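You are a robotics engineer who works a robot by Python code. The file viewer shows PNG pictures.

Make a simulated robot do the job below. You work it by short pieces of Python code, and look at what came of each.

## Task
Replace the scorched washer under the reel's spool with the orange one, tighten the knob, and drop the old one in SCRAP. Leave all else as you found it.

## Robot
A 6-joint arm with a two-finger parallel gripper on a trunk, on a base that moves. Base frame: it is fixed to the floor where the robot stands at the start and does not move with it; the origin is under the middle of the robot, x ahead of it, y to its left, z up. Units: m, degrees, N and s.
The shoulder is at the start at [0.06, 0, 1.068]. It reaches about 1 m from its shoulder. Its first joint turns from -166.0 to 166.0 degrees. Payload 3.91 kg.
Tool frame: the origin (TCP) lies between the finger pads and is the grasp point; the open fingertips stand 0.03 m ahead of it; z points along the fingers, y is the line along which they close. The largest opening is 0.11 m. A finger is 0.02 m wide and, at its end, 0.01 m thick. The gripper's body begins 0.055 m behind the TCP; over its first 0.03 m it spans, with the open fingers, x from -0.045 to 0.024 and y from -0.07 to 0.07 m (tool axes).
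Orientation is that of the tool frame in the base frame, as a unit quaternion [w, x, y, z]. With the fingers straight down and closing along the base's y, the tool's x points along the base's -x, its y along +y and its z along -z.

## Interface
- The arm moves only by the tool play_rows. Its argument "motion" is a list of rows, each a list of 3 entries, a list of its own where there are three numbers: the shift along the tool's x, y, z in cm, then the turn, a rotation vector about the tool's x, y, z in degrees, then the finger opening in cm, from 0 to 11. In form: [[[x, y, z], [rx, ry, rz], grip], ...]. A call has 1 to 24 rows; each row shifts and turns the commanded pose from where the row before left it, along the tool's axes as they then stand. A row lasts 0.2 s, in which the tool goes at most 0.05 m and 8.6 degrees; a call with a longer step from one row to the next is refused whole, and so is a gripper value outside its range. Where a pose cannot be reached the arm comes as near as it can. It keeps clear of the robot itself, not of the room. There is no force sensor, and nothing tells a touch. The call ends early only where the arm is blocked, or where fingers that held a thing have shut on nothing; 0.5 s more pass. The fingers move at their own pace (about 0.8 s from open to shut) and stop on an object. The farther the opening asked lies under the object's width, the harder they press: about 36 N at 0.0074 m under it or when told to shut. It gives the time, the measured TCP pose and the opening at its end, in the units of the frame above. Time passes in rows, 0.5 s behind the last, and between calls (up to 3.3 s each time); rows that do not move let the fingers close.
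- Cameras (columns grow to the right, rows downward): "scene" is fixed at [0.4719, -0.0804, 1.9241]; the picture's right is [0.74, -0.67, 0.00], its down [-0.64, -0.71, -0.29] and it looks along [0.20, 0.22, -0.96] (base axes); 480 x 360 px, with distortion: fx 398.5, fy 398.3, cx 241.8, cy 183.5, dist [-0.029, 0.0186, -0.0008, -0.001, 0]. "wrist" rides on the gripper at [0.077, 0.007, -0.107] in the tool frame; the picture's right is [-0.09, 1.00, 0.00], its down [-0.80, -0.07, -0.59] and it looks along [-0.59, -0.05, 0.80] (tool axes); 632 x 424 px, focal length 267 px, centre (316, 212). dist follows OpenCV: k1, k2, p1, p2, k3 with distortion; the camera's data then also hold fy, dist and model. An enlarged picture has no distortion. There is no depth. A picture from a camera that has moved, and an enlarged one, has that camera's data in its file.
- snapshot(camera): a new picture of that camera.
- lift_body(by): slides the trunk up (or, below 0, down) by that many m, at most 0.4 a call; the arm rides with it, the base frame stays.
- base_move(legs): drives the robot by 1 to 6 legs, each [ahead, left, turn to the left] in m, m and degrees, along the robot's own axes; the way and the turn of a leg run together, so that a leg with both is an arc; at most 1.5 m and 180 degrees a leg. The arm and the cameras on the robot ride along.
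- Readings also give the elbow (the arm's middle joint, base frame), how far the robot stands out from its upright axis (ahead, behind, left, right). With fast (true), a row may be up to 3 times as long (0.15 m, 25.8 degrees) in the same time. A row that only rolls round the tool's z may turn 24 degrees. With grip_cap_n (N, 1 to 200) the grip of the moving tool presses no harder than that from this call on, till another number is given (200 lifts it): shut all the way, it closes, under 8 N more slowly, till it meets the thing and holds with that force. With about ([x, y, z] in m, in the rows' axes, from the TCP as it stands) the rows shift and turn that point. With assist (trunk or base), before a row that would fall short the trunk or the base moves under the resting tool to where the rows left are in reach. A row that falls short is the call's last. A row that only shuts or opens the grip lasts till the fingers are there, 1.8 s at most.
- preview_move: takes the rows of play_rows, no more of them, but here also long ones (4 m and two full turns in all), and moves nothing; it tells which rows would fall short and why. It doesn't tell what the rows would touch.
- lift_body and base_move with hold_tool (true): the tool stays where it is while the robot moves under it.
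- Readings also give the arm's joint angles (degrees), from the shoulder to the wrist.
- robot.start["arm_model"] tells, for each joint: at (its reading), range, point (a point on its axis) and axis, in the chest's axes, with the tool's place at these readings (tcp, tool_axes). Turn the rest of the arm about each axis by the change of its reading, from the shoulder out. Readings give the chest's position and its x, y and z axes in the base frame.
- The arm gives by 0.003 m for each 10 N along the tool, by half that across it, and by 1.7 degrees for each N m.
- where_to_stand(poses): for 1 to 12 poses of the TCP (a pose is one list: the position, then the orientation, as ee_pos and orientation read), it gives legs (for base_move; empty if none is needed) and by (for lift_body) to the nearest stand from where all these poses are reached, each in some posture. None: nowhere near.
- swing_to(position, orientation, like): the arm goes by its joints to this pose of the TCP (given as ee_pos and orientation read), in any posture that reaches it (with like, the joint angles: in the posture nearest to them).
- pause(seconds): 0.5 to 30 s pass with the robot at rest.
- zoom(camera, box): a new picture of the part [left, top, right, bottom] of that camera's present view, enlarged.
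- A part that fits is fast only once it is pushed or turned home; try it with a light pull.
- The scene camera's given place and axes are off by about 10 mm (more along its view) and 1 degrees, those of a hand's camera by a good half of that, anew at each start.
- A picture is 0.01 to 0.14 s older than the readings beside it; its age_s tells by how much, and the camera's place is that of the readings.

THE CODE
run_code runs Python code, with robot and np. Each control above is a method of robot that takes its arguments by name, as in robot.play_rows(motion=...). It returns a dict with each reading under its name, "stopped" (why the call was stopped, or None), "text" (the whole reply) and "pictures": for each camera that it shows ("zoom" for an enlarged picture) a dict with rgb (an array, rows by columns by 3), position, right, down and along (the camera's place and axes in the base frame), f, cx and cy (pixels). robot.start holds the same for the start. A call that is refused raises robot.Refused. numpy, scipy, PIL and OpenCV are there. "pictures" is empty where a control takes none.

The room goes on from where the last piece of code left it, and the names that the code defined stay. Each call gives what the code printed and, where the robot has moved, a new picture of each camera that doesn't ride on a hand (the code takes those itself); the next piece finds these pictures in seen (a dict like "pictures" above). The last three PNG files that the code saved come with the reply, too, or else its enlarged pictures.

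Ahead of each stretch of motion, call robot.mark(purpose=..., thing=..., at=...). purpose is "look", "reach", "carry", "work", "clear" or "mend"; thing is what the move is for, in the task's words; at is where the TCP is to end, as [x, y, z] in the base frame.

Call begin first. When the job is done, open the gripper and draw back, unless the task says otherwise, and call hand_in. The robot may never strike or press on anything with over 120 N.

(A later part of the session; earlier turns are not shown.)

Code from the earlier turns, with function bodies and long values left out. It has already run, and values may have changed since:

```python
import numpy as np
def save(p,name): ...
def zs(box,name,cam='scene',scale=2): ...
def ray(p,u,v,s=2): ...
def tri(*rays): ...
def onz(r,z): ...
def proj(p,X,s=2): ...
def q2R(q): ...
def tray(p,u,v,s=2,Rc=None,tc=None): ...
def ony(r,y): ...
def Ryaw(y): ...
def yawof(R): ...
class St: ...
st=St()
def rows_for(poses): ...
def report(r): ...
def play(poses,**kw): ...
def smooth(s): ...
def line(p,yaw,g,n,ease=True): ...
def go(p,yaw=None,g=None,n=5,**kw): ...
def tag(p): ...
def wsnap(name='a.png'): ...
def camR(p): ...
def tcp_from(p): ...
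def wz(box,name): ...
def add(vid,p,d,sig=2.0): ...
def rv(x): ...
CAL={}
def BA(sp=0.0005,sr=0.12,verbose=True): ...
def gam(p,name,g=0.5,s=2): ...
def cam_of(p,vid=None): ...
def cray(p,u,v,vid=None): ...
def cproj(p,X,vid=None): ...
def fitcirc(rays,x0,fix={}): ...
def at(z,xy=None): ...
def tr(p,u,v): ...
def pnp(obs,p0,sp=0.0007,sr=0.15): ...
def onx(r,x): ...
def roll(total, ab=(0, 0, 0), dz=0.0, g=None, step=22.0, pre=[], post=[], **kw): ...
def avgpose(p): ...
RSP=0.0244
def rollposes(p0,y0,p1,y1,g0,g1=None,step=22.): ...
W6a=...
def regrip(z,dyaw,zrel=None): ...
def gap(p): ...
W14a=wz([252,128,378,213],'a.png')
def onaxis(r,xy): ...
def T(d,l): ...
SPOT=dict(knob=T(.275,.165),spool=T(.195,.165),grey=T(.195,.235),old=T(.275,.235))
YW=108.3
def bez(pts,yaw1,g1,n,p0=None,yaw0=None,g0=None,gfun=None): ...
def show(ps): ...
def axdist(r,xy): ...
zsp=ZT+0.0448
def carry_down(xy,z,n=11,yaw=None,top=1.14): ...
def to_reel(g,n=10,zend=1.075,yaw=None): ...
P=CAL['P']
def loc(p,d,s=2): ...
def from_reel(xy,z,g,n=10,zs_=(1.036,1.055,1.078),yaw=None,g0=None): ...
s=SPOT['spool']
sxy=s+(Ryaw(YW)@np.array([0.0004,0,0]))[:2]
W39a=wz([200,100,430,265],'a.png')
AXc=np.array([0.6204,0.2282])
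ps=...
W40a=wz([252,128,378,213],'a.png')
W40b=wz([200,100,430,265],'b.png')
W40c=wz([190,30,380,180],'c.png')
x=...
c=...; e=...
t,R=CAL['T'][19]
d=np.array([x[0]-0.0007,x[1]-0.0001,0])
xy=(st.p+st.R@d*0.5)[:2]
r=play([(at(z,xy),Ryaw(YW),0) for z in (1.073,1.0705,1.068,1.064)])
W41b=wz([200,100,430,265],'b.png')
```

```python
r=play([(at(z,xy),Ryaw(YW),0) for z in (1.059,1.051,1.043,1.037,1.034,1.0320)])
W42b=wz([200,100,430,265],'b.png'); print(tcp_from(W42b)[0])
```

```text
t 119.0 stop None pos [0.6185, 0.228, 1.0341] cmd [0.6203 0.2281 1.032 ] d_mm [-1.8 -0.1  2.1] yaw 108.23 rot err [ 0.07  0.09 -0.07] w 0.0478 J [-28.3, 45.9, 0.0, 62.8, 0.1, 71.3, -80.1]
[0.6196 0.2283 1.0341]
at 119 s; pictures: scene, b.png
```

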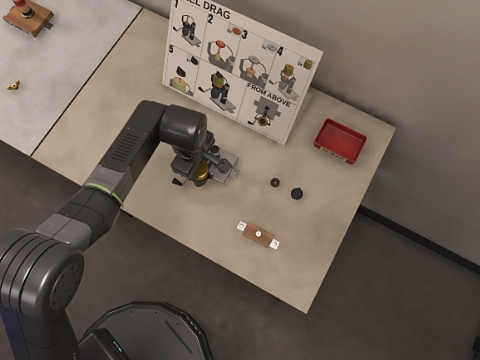

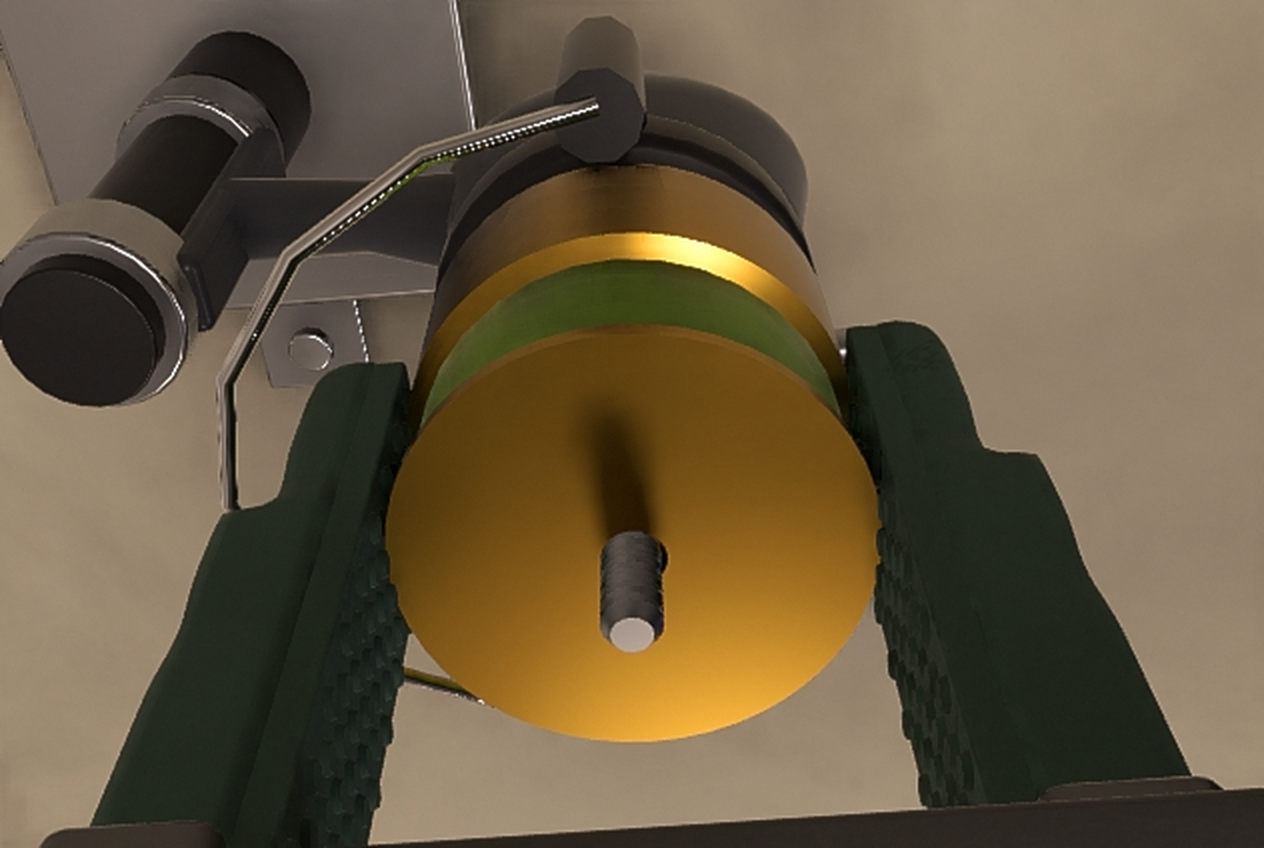

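```python
k=SPOT['knob']; kxy=k+(Ryaw(YW)@np.array([-0.0003,0,0]))[:2]
robot.mark(purpose='clear',thing='spool',at=list(at(1.078)))
r=play([(st.p,st.R,5.5)])
W43b=wz([200,100,430,265],'b.png')
robot.mark(purpose='reach',thing='knob',at=list(at(0.8955,kxy)))
ps=from_reel(kxy,0.9075,4.2,n=11,zs_=(1.040,1.057,1.078))[:-2]+[(at(q,kxy),Ryaw(YW),4.2) for q in (0.908,0.8995,0.8955)]; r=play(ps)
W44a=wz([252,128,378,213],'a.png'); gam(W44a,'a.png',.6); print(tcp_from(W44a)[0])
```

```text
t 120.2 stop None pos [0.6196, 0.2281, 1.0322] cmd [0.6203 0.2281 1.032 ] d_mm [-0.7 -0.   0.2] yaw 108.23 rot err [-0.03  0.16 -0.07] w 0.0547 J [-28.4, 46.0, 0.0, 62.7, 0.1, 71.3, -80.0]
t 124.1 stop None pos [0.7942, 0.0317, 0.8974] cmd [0.7955 0.0328 0.8955] d_mm [-1.3 -1.1  1.9] yaw 108.39 rot err [-0.09  0.07  0.09] w 0.0408 J [-7.7, 72.5, 0.0, 32.4, -0.1, 74.9, -100.7]
[0.7952 0.0321 0.8959]
at 124 s; pictures: scene, b.png, a.png
```

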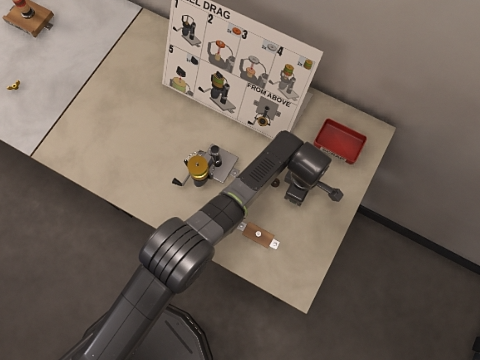

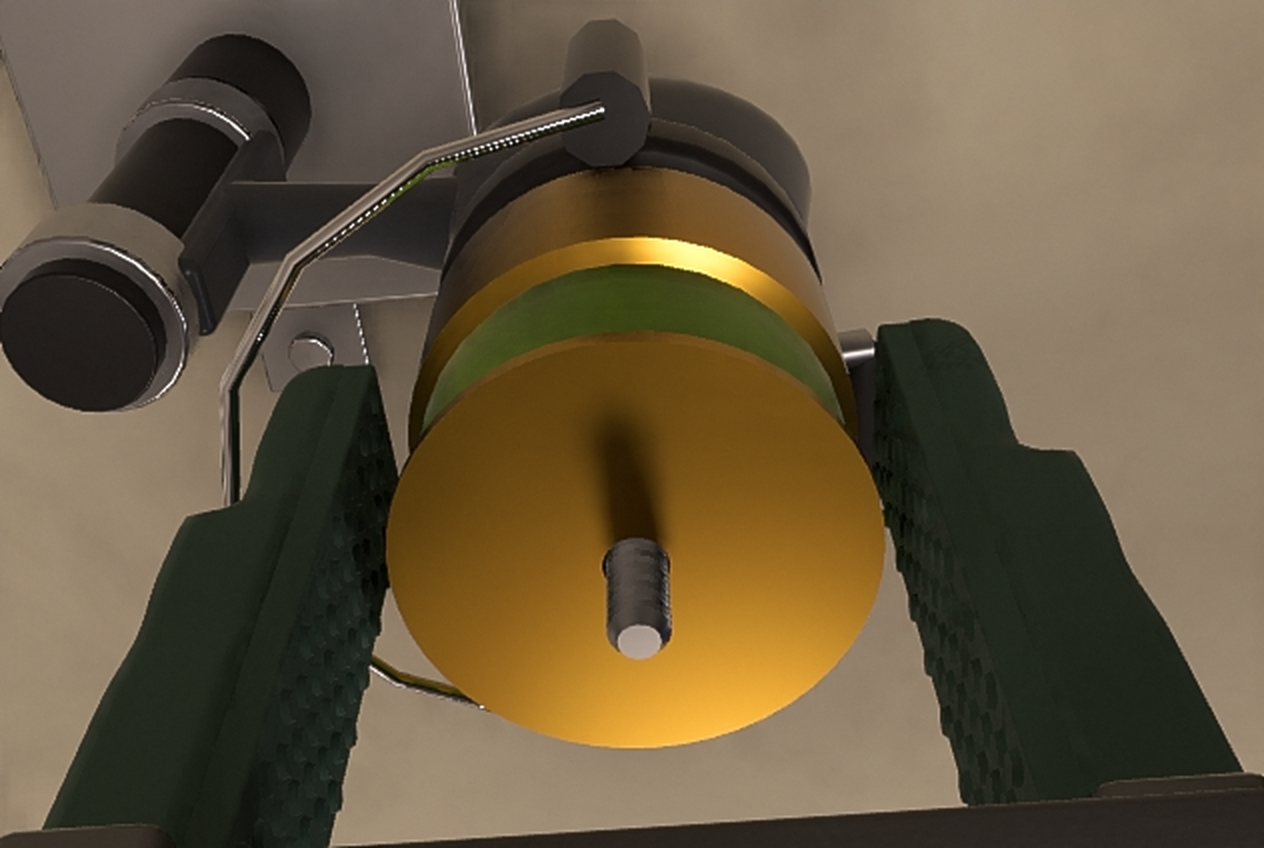

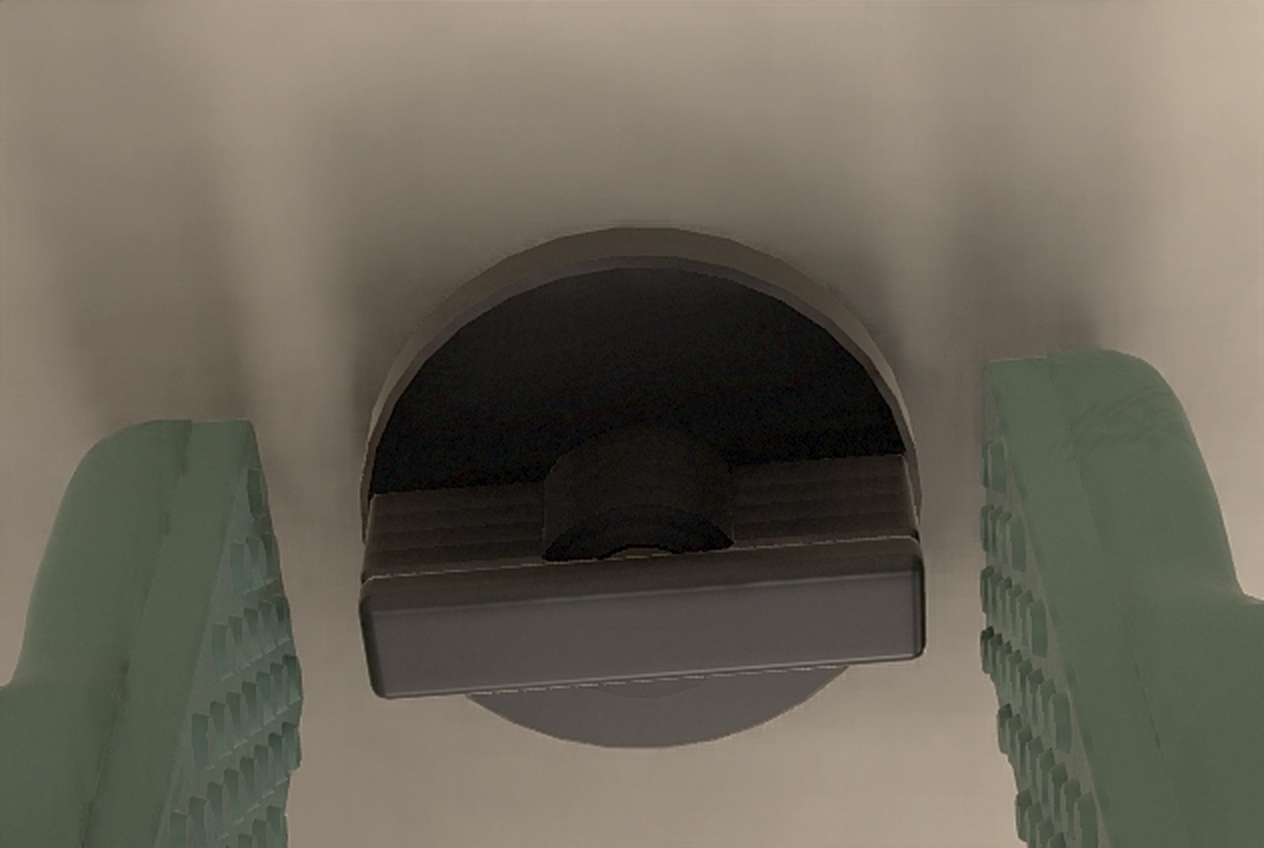

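```python
r=play([(st.p,st.R,0.0)],grip_cap_n=200)
AXc=np.array([0.6204,0.2279]); YK=194.4
if 0.029<r['width']<0.034:
    robot.mark(purpose='carry',thing='knob',at=list(at(1.073)))
    ps=[(at(0.902,kxy),Ryaw(YW),0)]+bez([at(1.17,kxy),at(1.16,AXc),at(1.094,AXc)],YK,0,13,p0=at(0.902,kxy))+[(at(1.085,AXc),Ryaw(YK),0)]
    show(ps); r=play(ps); st.yaw=YK
W45a=wz([252,128,378,213],'a.png'); gam(W45a,'a.png',.6); print(tcp_from(W45a)[0])
W45b=wz([200,0,400,185],'b.png')
```

```text
t 124.6 stop None pos [0.7939, 0.0318, 0.8974] cmd [0.7955 0.0328 0.8955] d_mm [-1.6 -1.   1.9] yaw 108.39 rot err [-0.12  0.23  0.09] w 0.0313 J [-7.7, 72.5, 0.0, 32.5, -0.2, 75.0, -100.7]
[0.7955 0.0328 0.902 ] r 0.262 108.3 0.0
[0.7953 0.033  0.9181] r 0.262 113.4 0.0
[0.794  0.0344 0.9424] r 0.260 119.2 0.0
[0.7907 0.0381 0.9732] r 0.255 125.7 0.0
[0.7839 0.0456 1.0083] r 0.245 132.7 0.0
[0.7723 0.0586 1.0445] r 0.228 140.0 0.0
[0.7551 0.0778 1.0782] r 0.202 147.5 0.0
[0.7327 0.1027 1.1055] r 0.168 155.2 0.0
[0.7071 0.1313 1.1237] r 0.130 162.7 0.0
[0.6809 0.1605 1.1323] r 0.091 170.0 0.0
[0.6566 0.1876 1.132 ] r 0.054 177.0 0.0
[0.6365 0.2099 1.1237] r 0.024 -176.5 0.0
[0.6238 0.2242 1.109 ] r 0.005 -170.7 0.0
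[0.6204 0.2279 1.094 ] r 0.000 -165.6 0.0
[0.6204 0.2279 1.085 ] r 0.000 -165.6 0.0
t 128.0 stop None pos [0.6188, 0.2281, 1.0866] cmd [0.6204 0.2279 1.085 ] d_mm [-1.6  0.2  1.6] yaw -165.64 rot err [ 0.    0.   -0.04] w 0.0313 J [-28.4, 43.0, 0.0, 59.1, 0.0, 77.8, -166.1]
[0.6203 0.2298 1.0862]
at 128 s; pictures: scene, a.png, b.png
```

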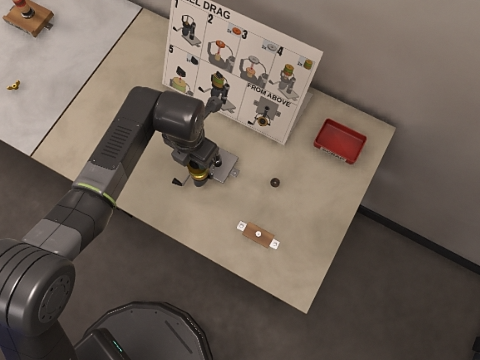

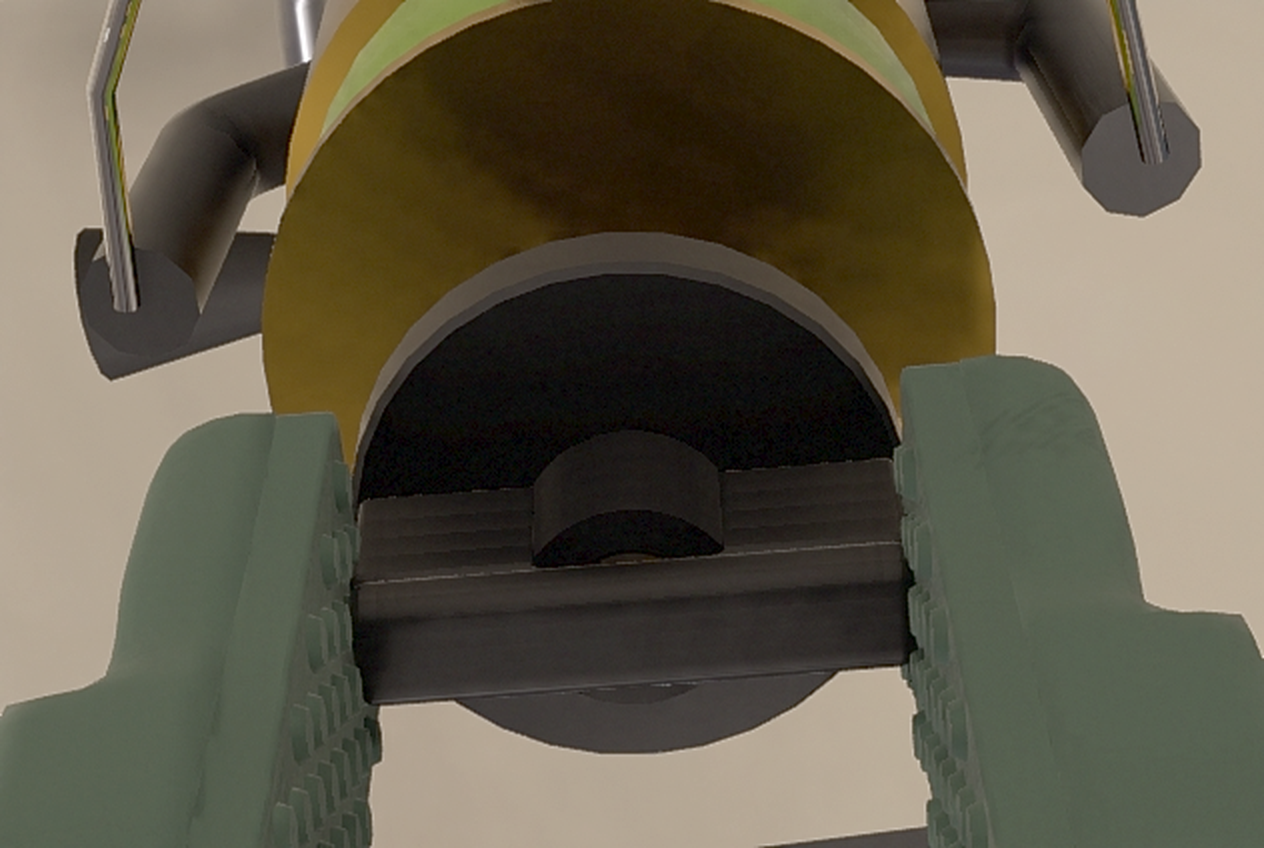

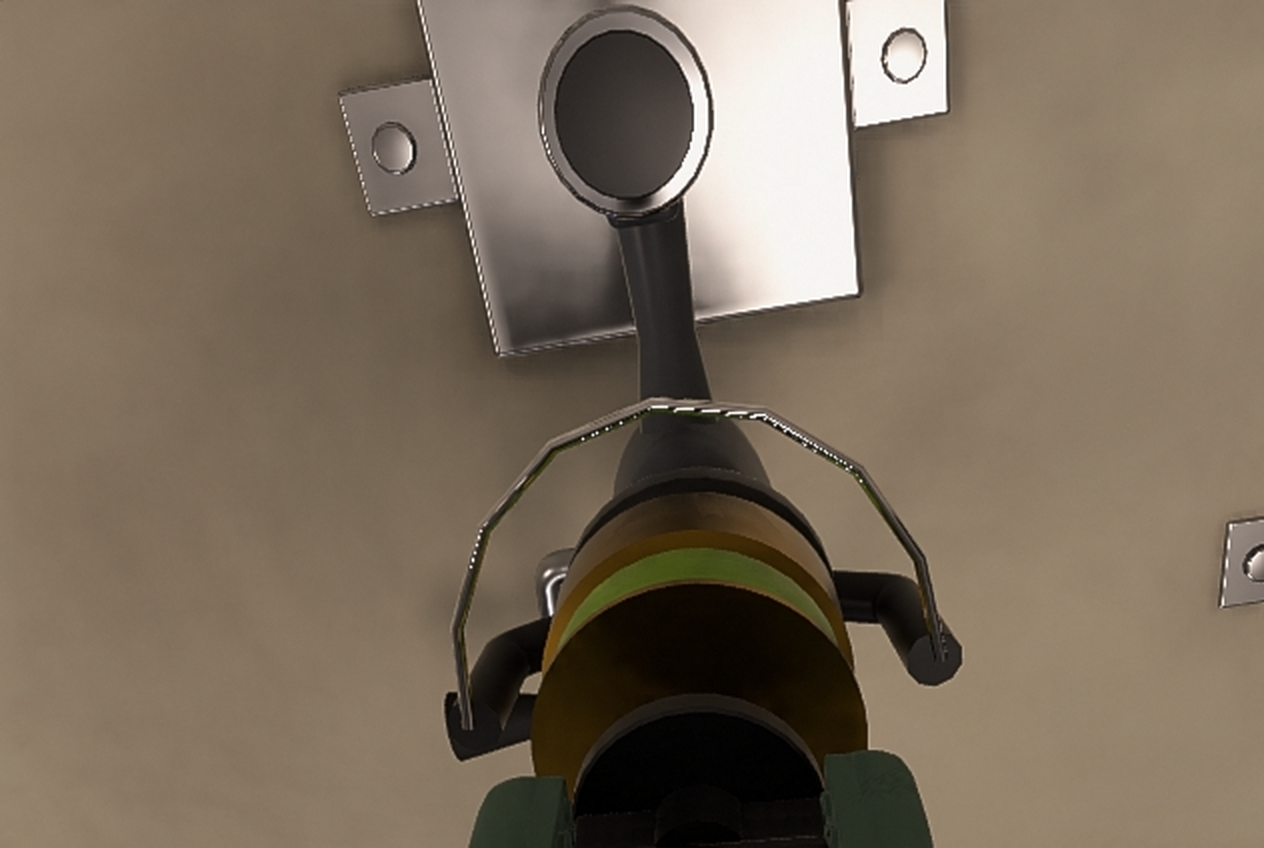

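```python
x=loc(W45b,dict(post=(624,116),lbolt=(393,148),rbolt=(905,56),rtab1=(949,111),pc_near=(860,294),pc_nearL=(497,356),armR=(935,659),b0=(468,728),b1=(457,629),b2=(482,532),b3=(550,450),b4=(652,404),b5=(763,414),b6=(860,470),b7=(921,557),b8=(940,657)))
d=np.array([x[0]-0.0002,x[1]-0.0,0]); print(d)
assert np.linalg.norm(d)<0.0015
xy=(st.p+st.R@d*0.6)[:2]; print(xy)
r=play([(at(z,xy),Ryaw(YK),0) for z in (1.083,1.0805,1.0775,1.074,1.0705)])
W46a=wz([252,128,378,213],'a.png'); gam(W46a,'a.png',.6); print(tcp_from(W46a)[0],gap(W46a))
```

```text
pnp [0.6198 0.2284 1.0861] vs cmd mm [-0.57  0.47  1.12] [ 0.05  0.01 -0.09] cost 6.0
shaft in tool [0.0001 0.0003 0.0416]
[-0.0001  0.0003  0.    ]
[0.6204 0.2277]
t 129.3 stop None pos [0.6206, 0.2287, 1.0729] cmd [0.6204 0.2277 1.0705] d_mm [0.2 1.  2.4] yaw -165.52 rot err [ 0.14 -0.21  0.08] w 0.0313 J [-28.4, 43.5, 0.0, 60.3, -0.1, 75.8, -166.0]
[0.6204 0.2288 1.0743] (np.int64(74), np.int64(228), np.int64(154))
at 129 s; pictures: scene, a.png
```

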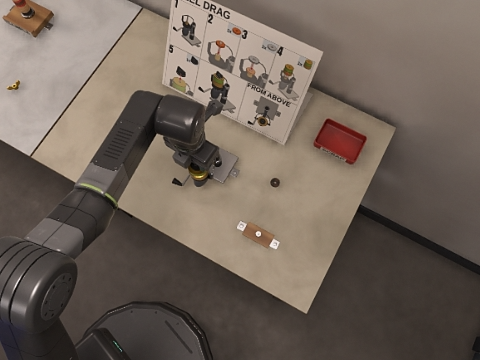

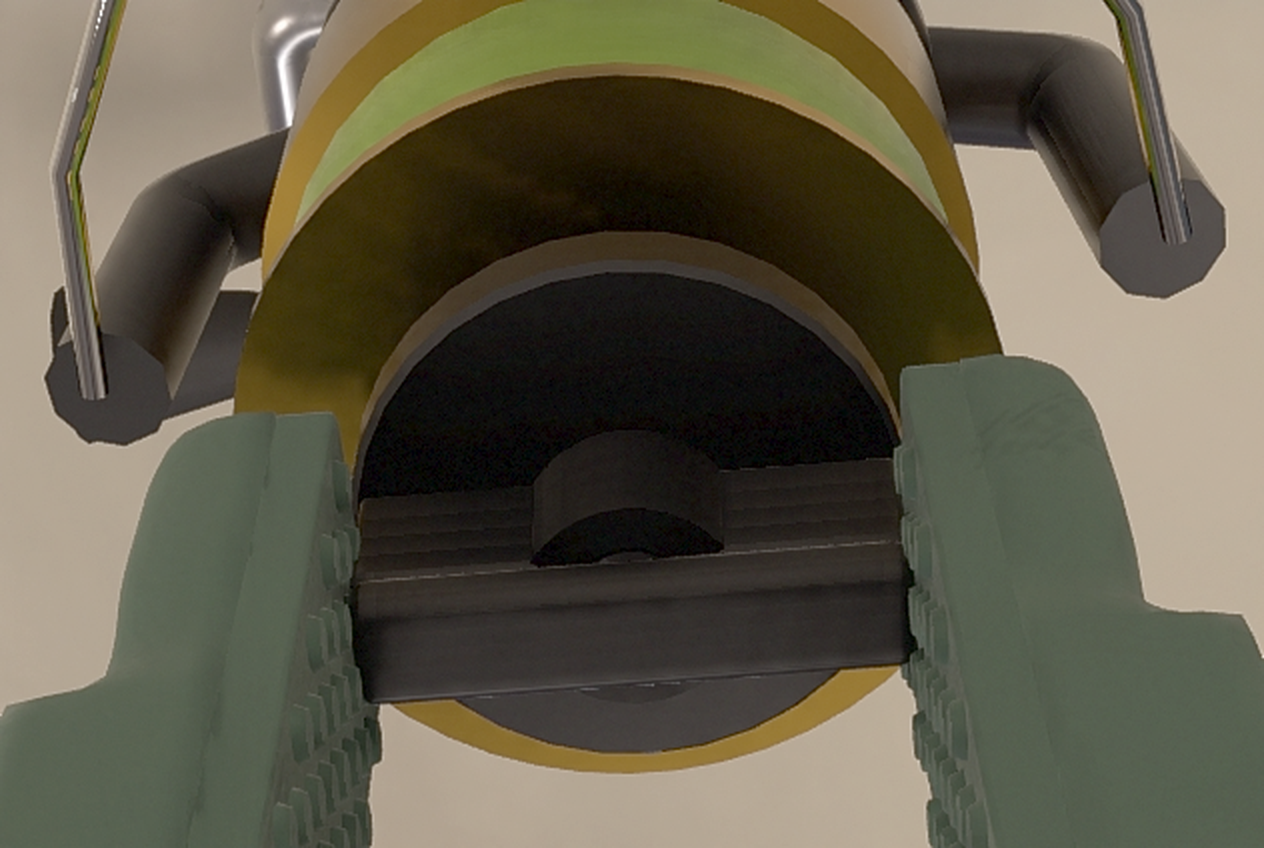

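```python
robot.mark(purpose='work',thing='knob',at=list(at(1.070)))
r=roll(-270,dz=-0.0005)
W47a=wz([252,128,378,213],'a.png'); gam(W47a,'a.png',.6); print(tcp_from(W47a)[0],gap(W47a))
```

```text
t 132.5 stop None pos [0.6191, 0.2291, 1.0723] cmd [0.6204 0.2277 1.07  ] d_mm [-1.3  1.4  2.3] yaw -75.46 rot err [ 0.09 -0.07  0.14] w 0.0313 J [-28.3, 43.7, 0.0, 60.1, 0.2, 76.1, 103.7]
[0.6209 0.2294 1.073 ] (np.int64(72), np.int64(230), np.int64(158))
at 132 s; pictures: scene, a.png
```

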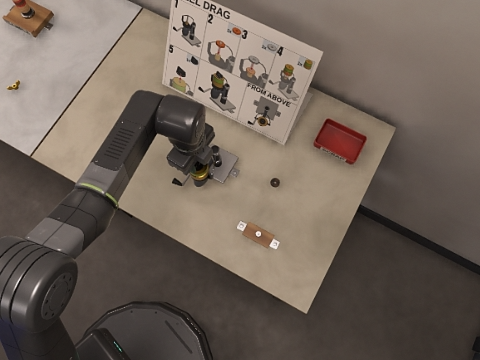

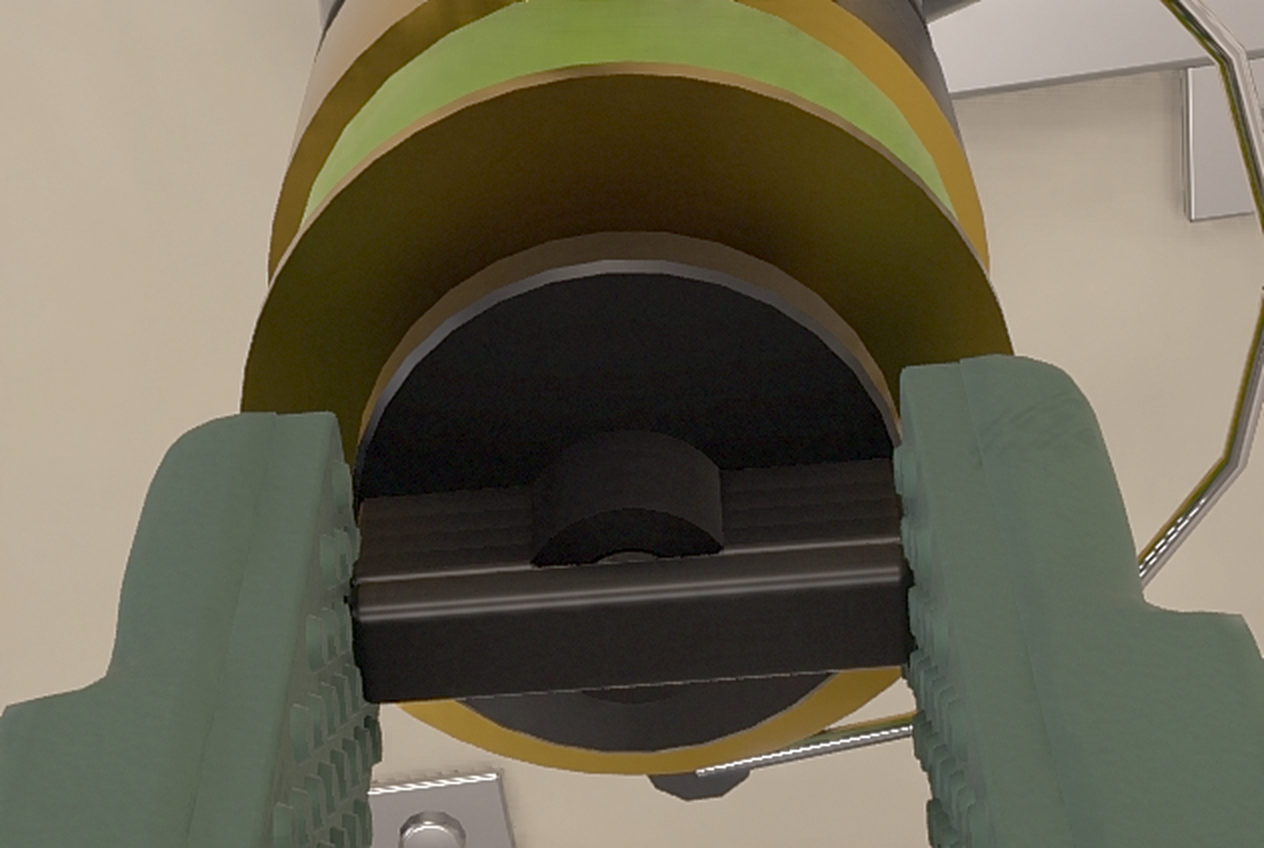

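```python
AX=np.array([0.6203,0.2278])
def tighten(z,turn=270,back=270,dz=-0.0015,name='a.png'):
    regrip(z,back,z+0.0003)
    a=wz([252,128,378,213],'d.png')
    robot.mark(purpose='work',thing='knob',at=list(at(z+dz)))
    r=roll(-turn,dz=dz,g=0.0,pre=[[[0,0,0],[0,0,0],0.0]])
    b=wz([252,128,378,213],name); gam(b,name,.6); print(tcp_from(b)[0],gap(a),gap(b)); return a,b
W48a,W49a=tighten(1.0712,name='a.png')
W50a,W51a=tighten(1.0705,name='b.png')
```

```text
t 136.5 stop None pos [0.6187, 0.2269, 1.0737] cmd [0.6203 0.2278 1.0712] d_mm [-1.6 -0.9  2.5] yaw -165.41 rot err [0.11 0.01 0.19] w 0.0422 J [-28.3, 43.6, 0.0, 60.3, 0.1, 75.9, -166.4]
t 140.5 stop None pos [0.62, 0.2286, 1.0712] cmd [0.6203 0.2278 1.0697] d_mm [-0.3  0.8  1.5] yaw -75.78 rot err [-0.25  0.05 -0.18] w 0.0118 J [-28.4, 43.8, 0.0, 60.1, -0.2, 76.2, 104.2]
[0.6204 0.2287 1.0721] (np.int64(58), np.int64(254), np.int64(196)) (np.int64(58), np.int64(240), np.int64(182))
t 144.4 stop None pos [0.6195, 0.2289, 1.0713] cmd [0.6203 0.2278 1.0705] d_mm [-0.8  1.1  0.8] yaw -165.41 rot err [0.11 0.01 0.19] w 0.0415 J [-28.3, 43.6, 0.0, 60.4, 0.0, 75.8, -166.3]
t 148.3 stop None pos [0.6188, 0.2263, 1.0717] cmd [0.6203 0.2278 1.069 ] d_mm [-1.5 -1.5  2.7] yaw -75.87 rot err [ 0.    0.   -0.27] w 0.0308 J [-28.3, 43.7, 0.0, 60.3, 0.0, 75.9, 104.2]
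[0.6194 0.2276 1.0715] (np.int64(68), np.int64(242), np.int64(174)) (np.int64(50), np.int64(226), np.int64(176))
at 148 s; pictures: scene, a.png, d.png, b.png
```

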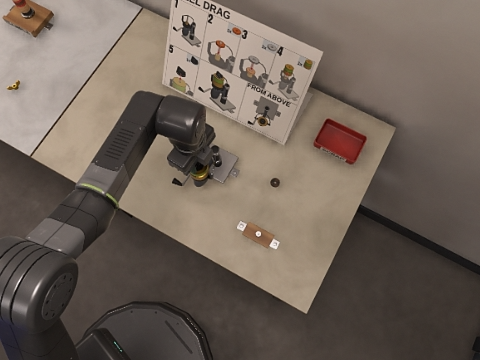

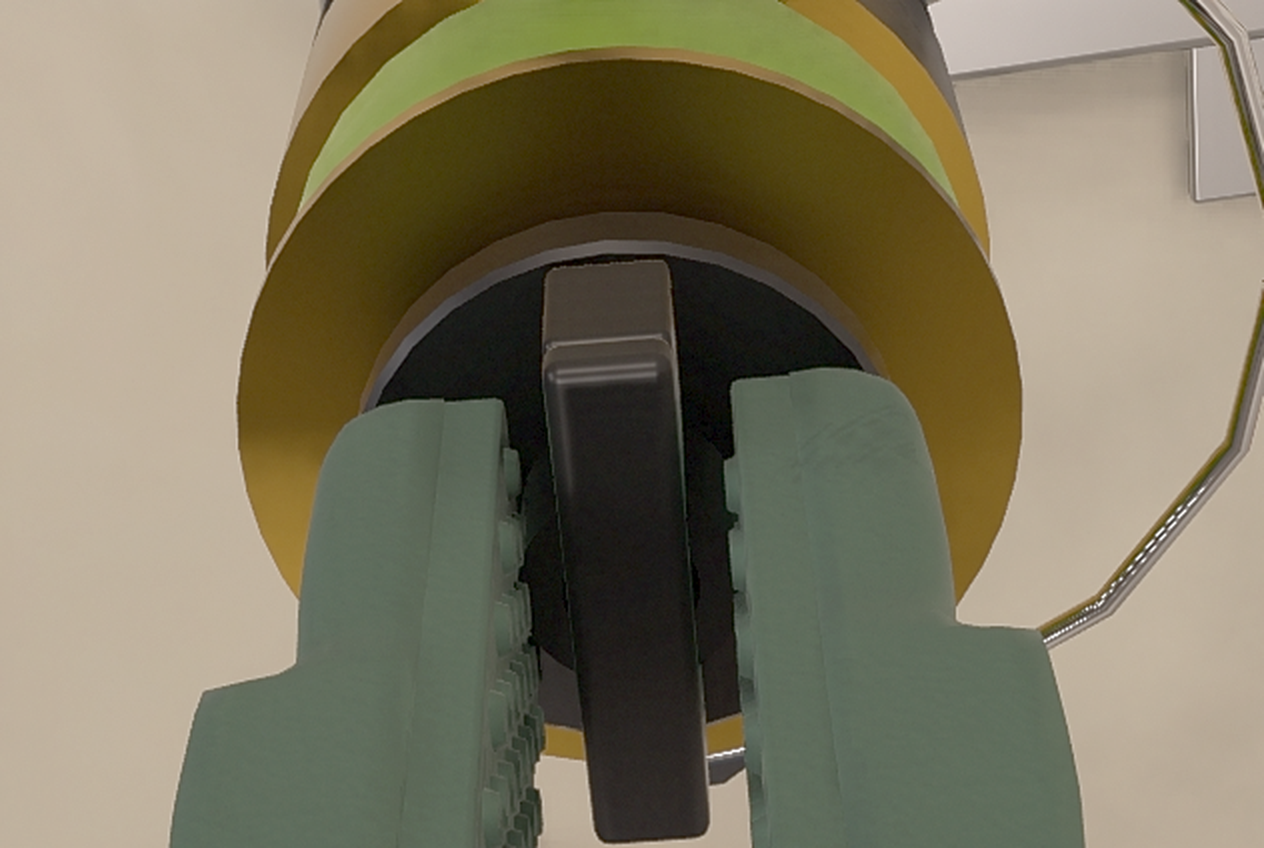

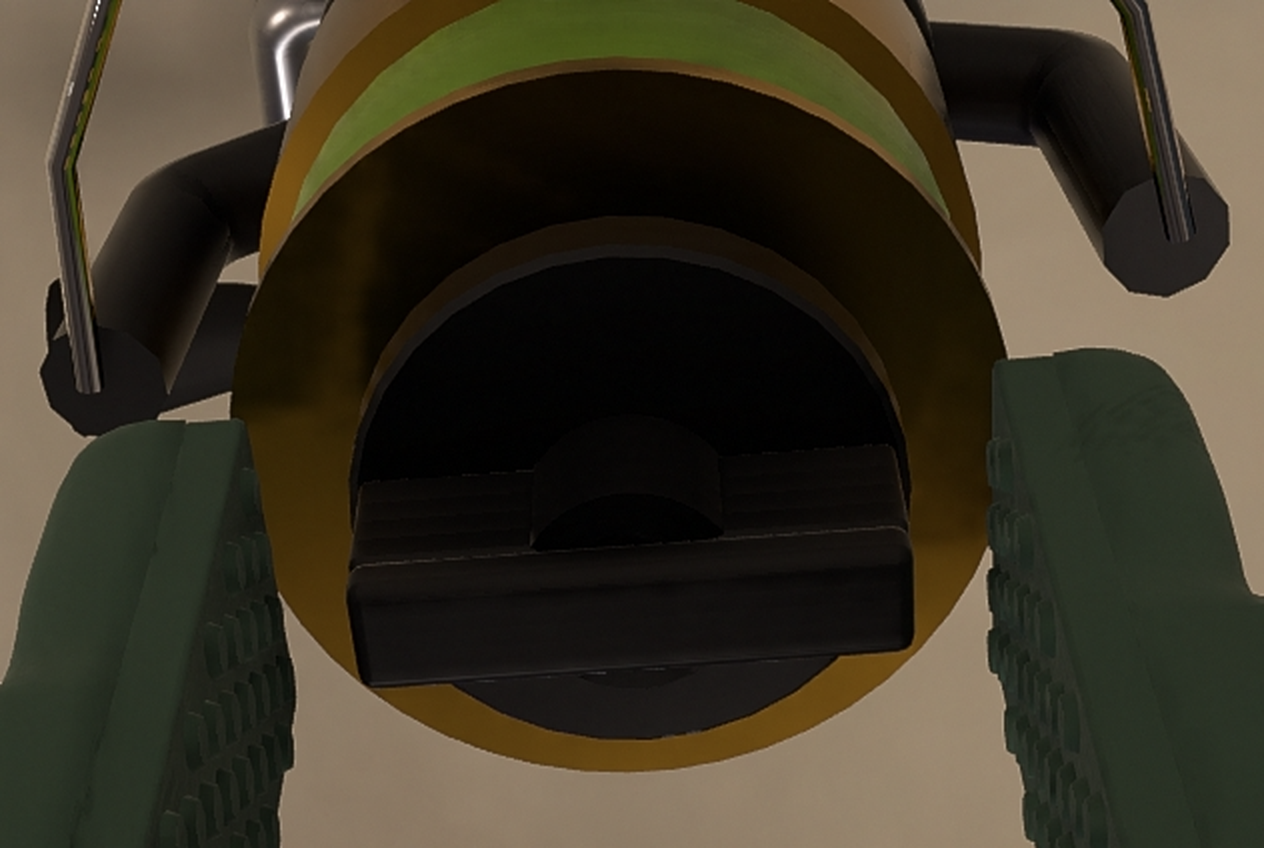

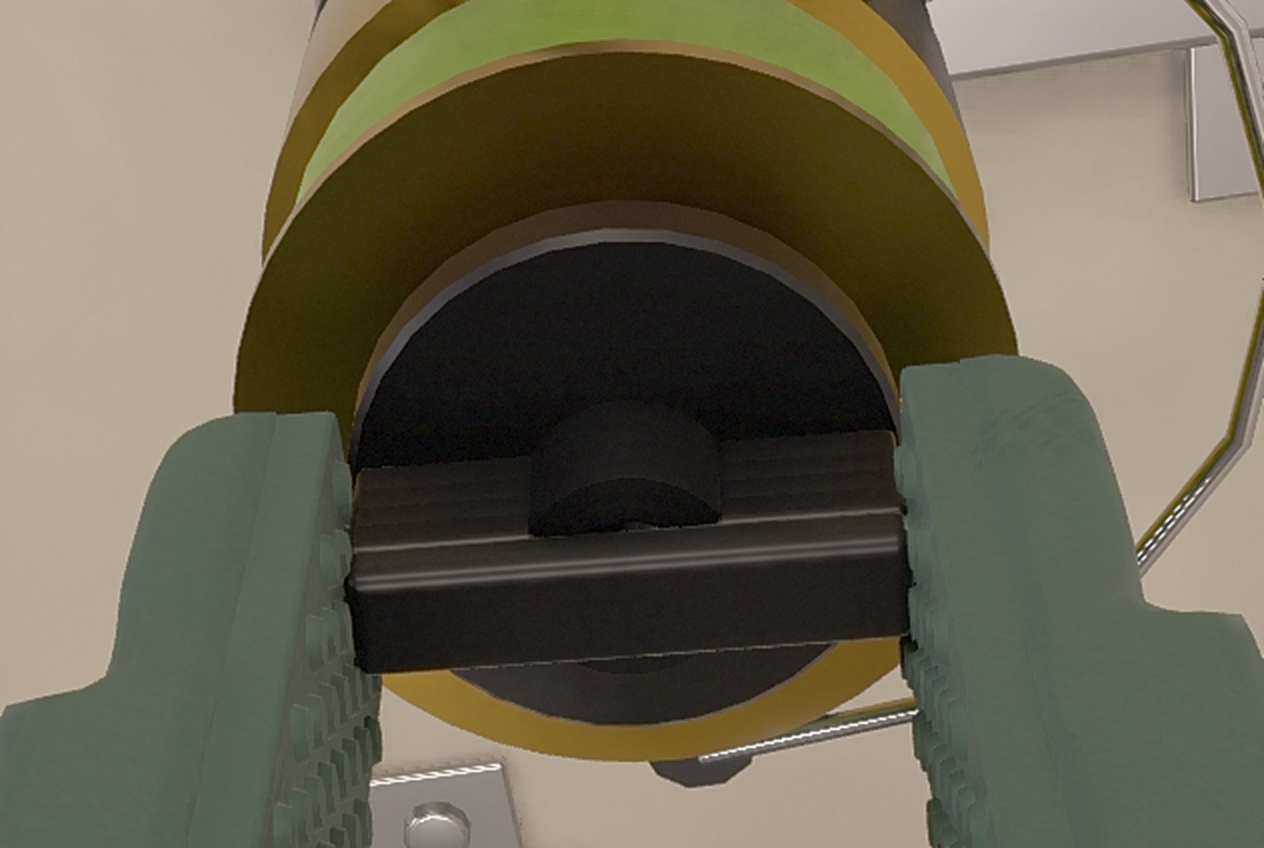

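```python
x=loc(W50a,dict(b0=(89,392),b1=(63,166),b8=(1183,240),armR=(1166,237),armL=(103,381)),3)
x=loc(W51a,dict(b8=(700,760),b4=(1240,447),b3=(1267,205),rtab1=(361,780)),3) if False else None
for p,pts in [(W50a,[(630,245),(640,739),(349,490),(911,480)]),(W51a,[(625,228),(635,724),(450,670),(835,645)]),(W49a,[(625,240),(580,728),(740,714),(365,410),(885,378)]),(W47a,[(630,260),(640,751),(460,700),(838,672)]),(W14a,[(640,263),(650,752),(364,500),(924,500)]),(W6a,[(630,263),(640,752),(358,510),(915,500)])]:
    print(fitcirc([tr(p,u,v) for u,v in pts],[0,0,.034,.017],{3:.0172}))
gam(W48a,'a.png',.6)
```

```text
pnp [0.6199 0.2279 1.0724] vs cmd mm [-0.45  0.13  1.94] [0.01 0.03 0.14] cost 2.9
shaft in tool [ 0.0002 -0.0002  0.0279]
(array([-0.0011, -0.0001,  0.0355,  0.0172]), 0.021)
(array([-0.0002, -0.0001,  0.0359,  0.0172]), 0.049)
(array([-0.001 ,  0.0001,  0.0361,  0.0172]), 0.054)
(array([-0.002 ,  0.    ,  0.0355,  0.0172]), 0.014)
(array([-0.0023,  0.0007,  0.0356,  0.0172]), 0.046)
(array([-0.0025,  0.0002,  0.0361,  0.0172]), 0.003)
at 148 s; pictures: a.png
```

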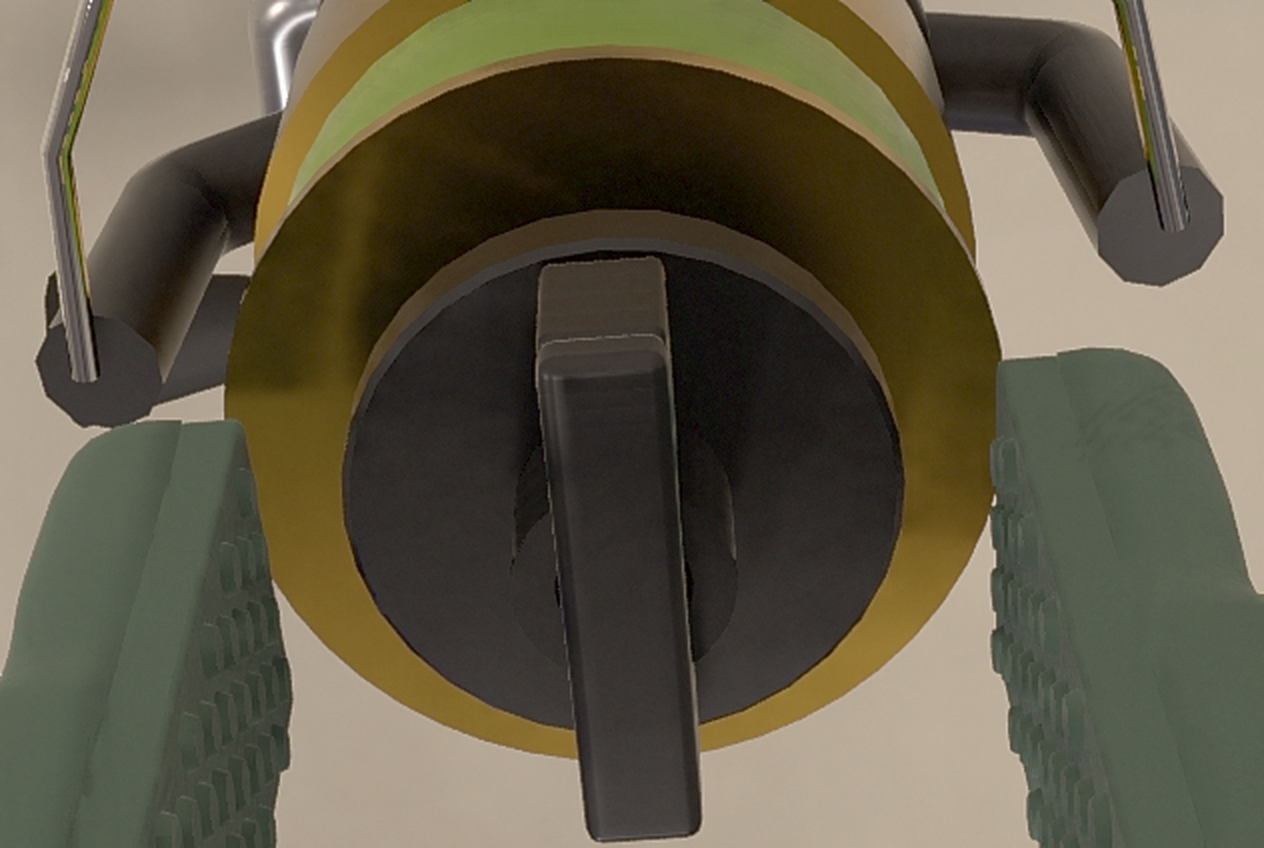

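```python
AX=np.array([0.6203,0.2280])
W52a,W53a=tighten(1.0688,dz=-0.001,name='b.png'); gam(W52a,'a.png',.6)
```

```text
t 152.4 stop None pos [0.6187, 0.2282, 1.0711] cmd [0.6203 0.228  1.0688] d_mm [-1.6  0.2  2.3] yaw -165.52 rot err [-0.08 -0.24  0.08] w 0.0419 J [-28.4, 43.7, 0.0, 60.5, -0.1, 75.6, -166.0]
t 156.4 stop None pos [0.6198, 0.229, 1.071] cmd [0.6203 0.228  1.0678] d_mm [-0.5  1.   3.2] yaw -75.30 rot err [ 0.18 -0.14  0.3 ] w 0.0119 J [-28.3, 43.7, 0.0, 60.4, 0.1, 75.5, 103.7]
[0.6186 0.2275 1.0712] (np.int64(74), np.int64(244), np.int64(170)) (np.int64(80), np.int64(250), np.int64(170))
at 156 s; pictures: scene, d.png, b.png, a.png
```

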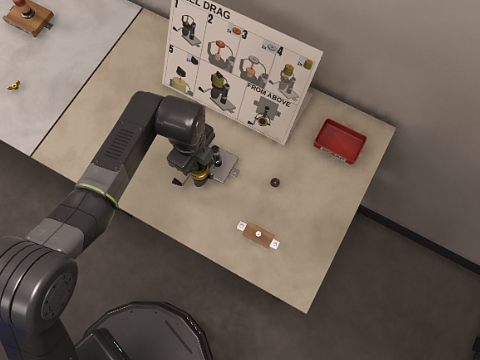

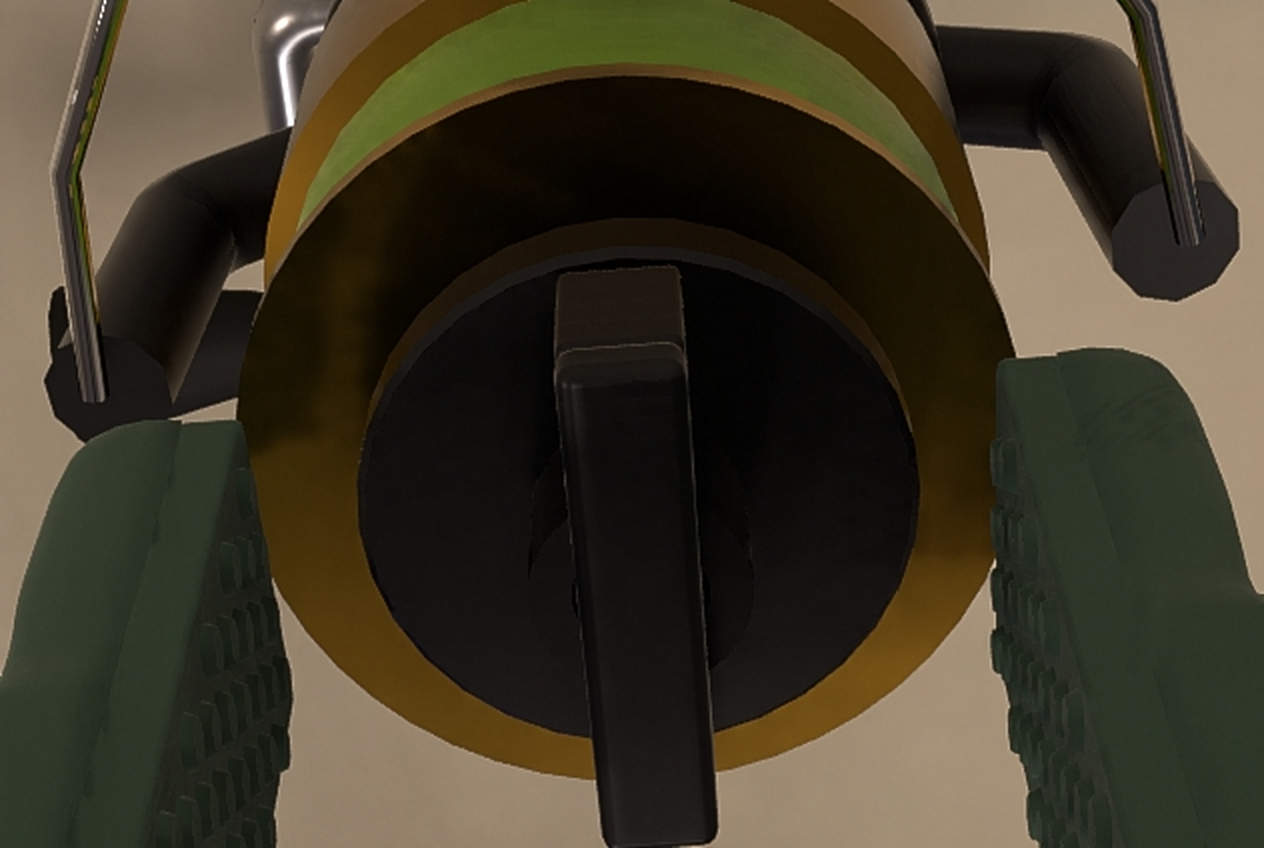

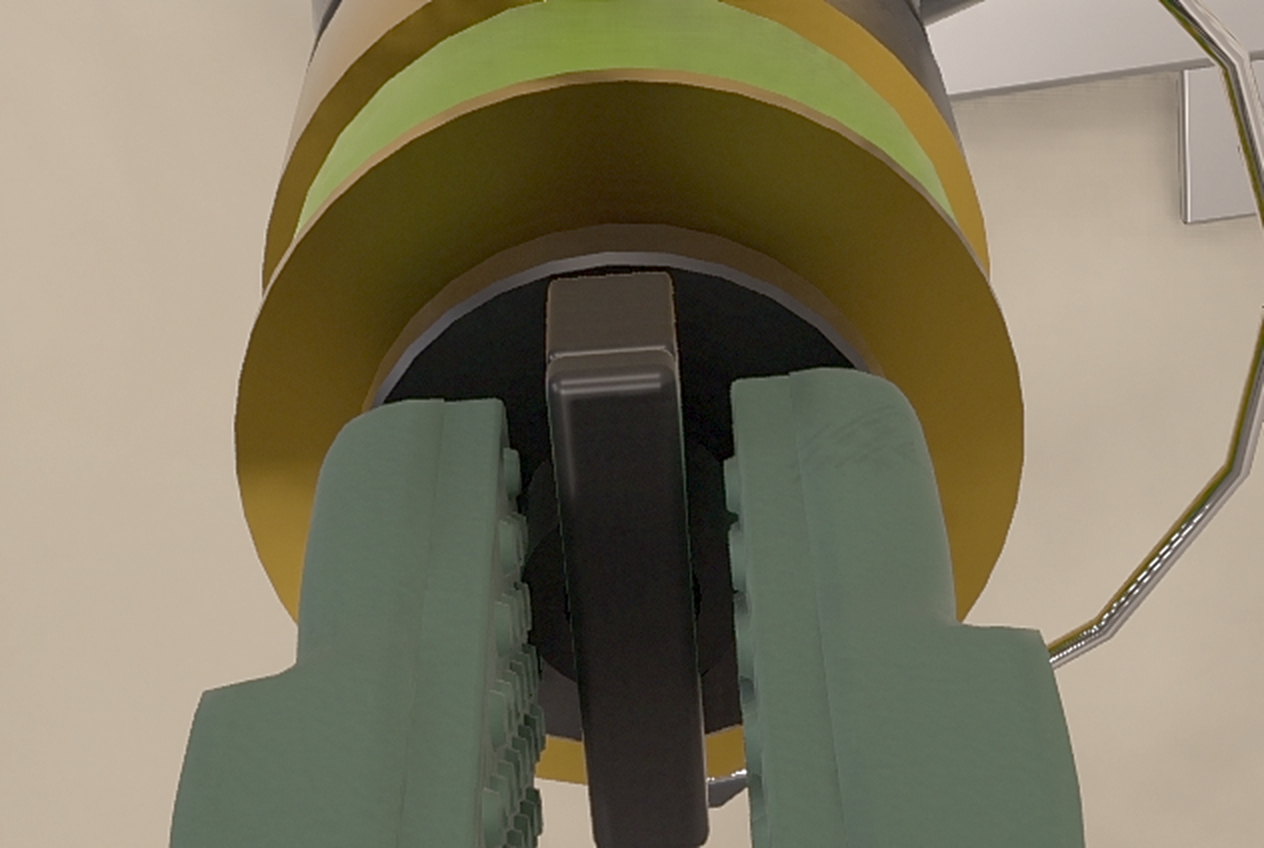

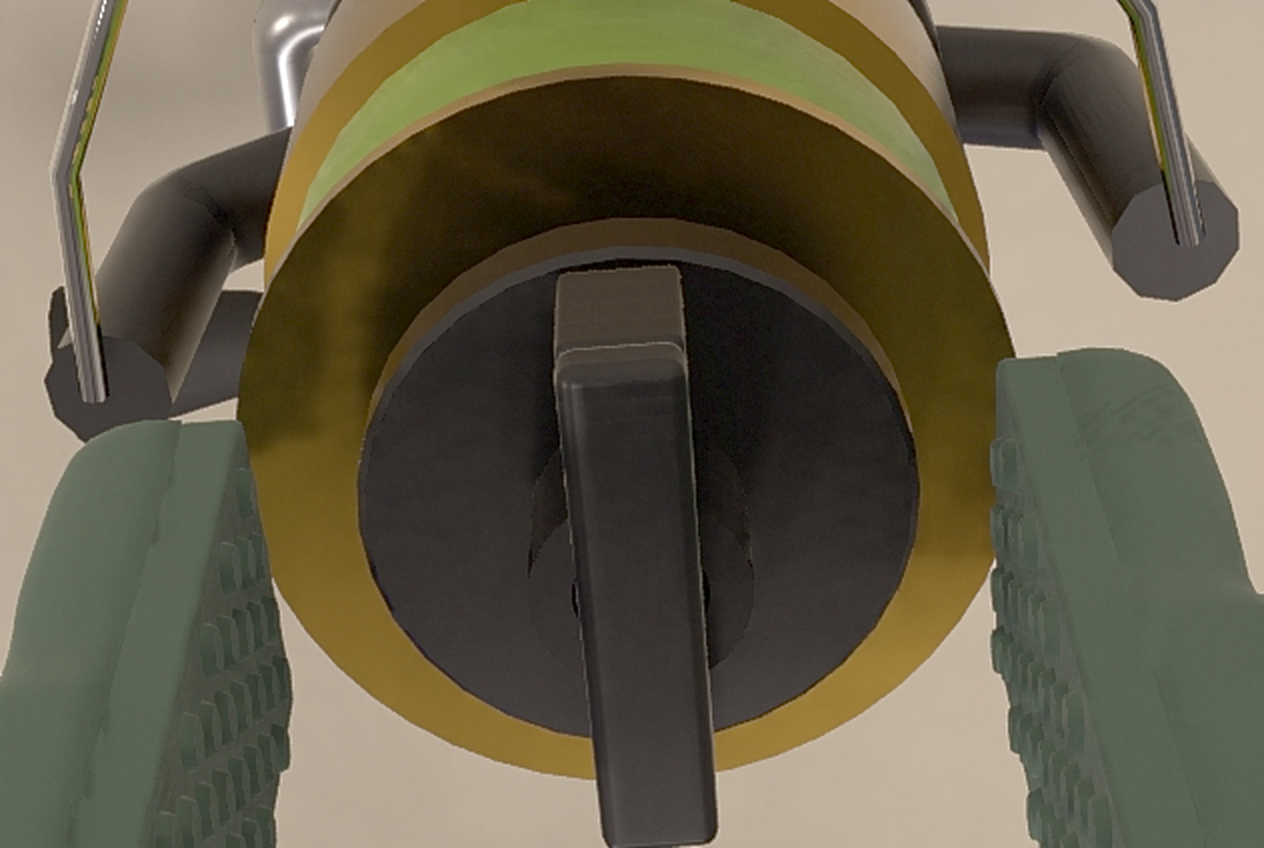

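```python
W54a,W55a=tighten(1.0674,dz=-0.001,name='b.png'); gam(W54a,'a.png',.6)
```

```text
t 160.4 stop None pos [0.6176, 0.228, 1.0707] cmd [0.6203 0.228  1.0674] d_mm [-2.7  0.   3.3] yaw -165.30 rot err [-0.11 -0.01  0.3 ] w 0.042 J [-28.4, 43.8, 0.0, 60.4, -0.1, 75.8, -166.3]
t 164.2 stop None pos [0.6194, 0.2279, 1.0705] cmd [0.6203 0.228  1.0664] d_mm [-0.9 -0.1  4.1] yaw -75.37 rot err [-0.14 -0.18  0.23] w 0.031 J [-28.3, 43.8, 0.0, 60.6, -0.1, 75.4, 103.8]
[0.6197 0.2288 1.0704] (np.int64(74), np.int64(238), np.int64(164)) (np.int64(80), np.int64(246), np.int64(166))
at 164 s; pictures: scene, d.png, b.png, a.png
```

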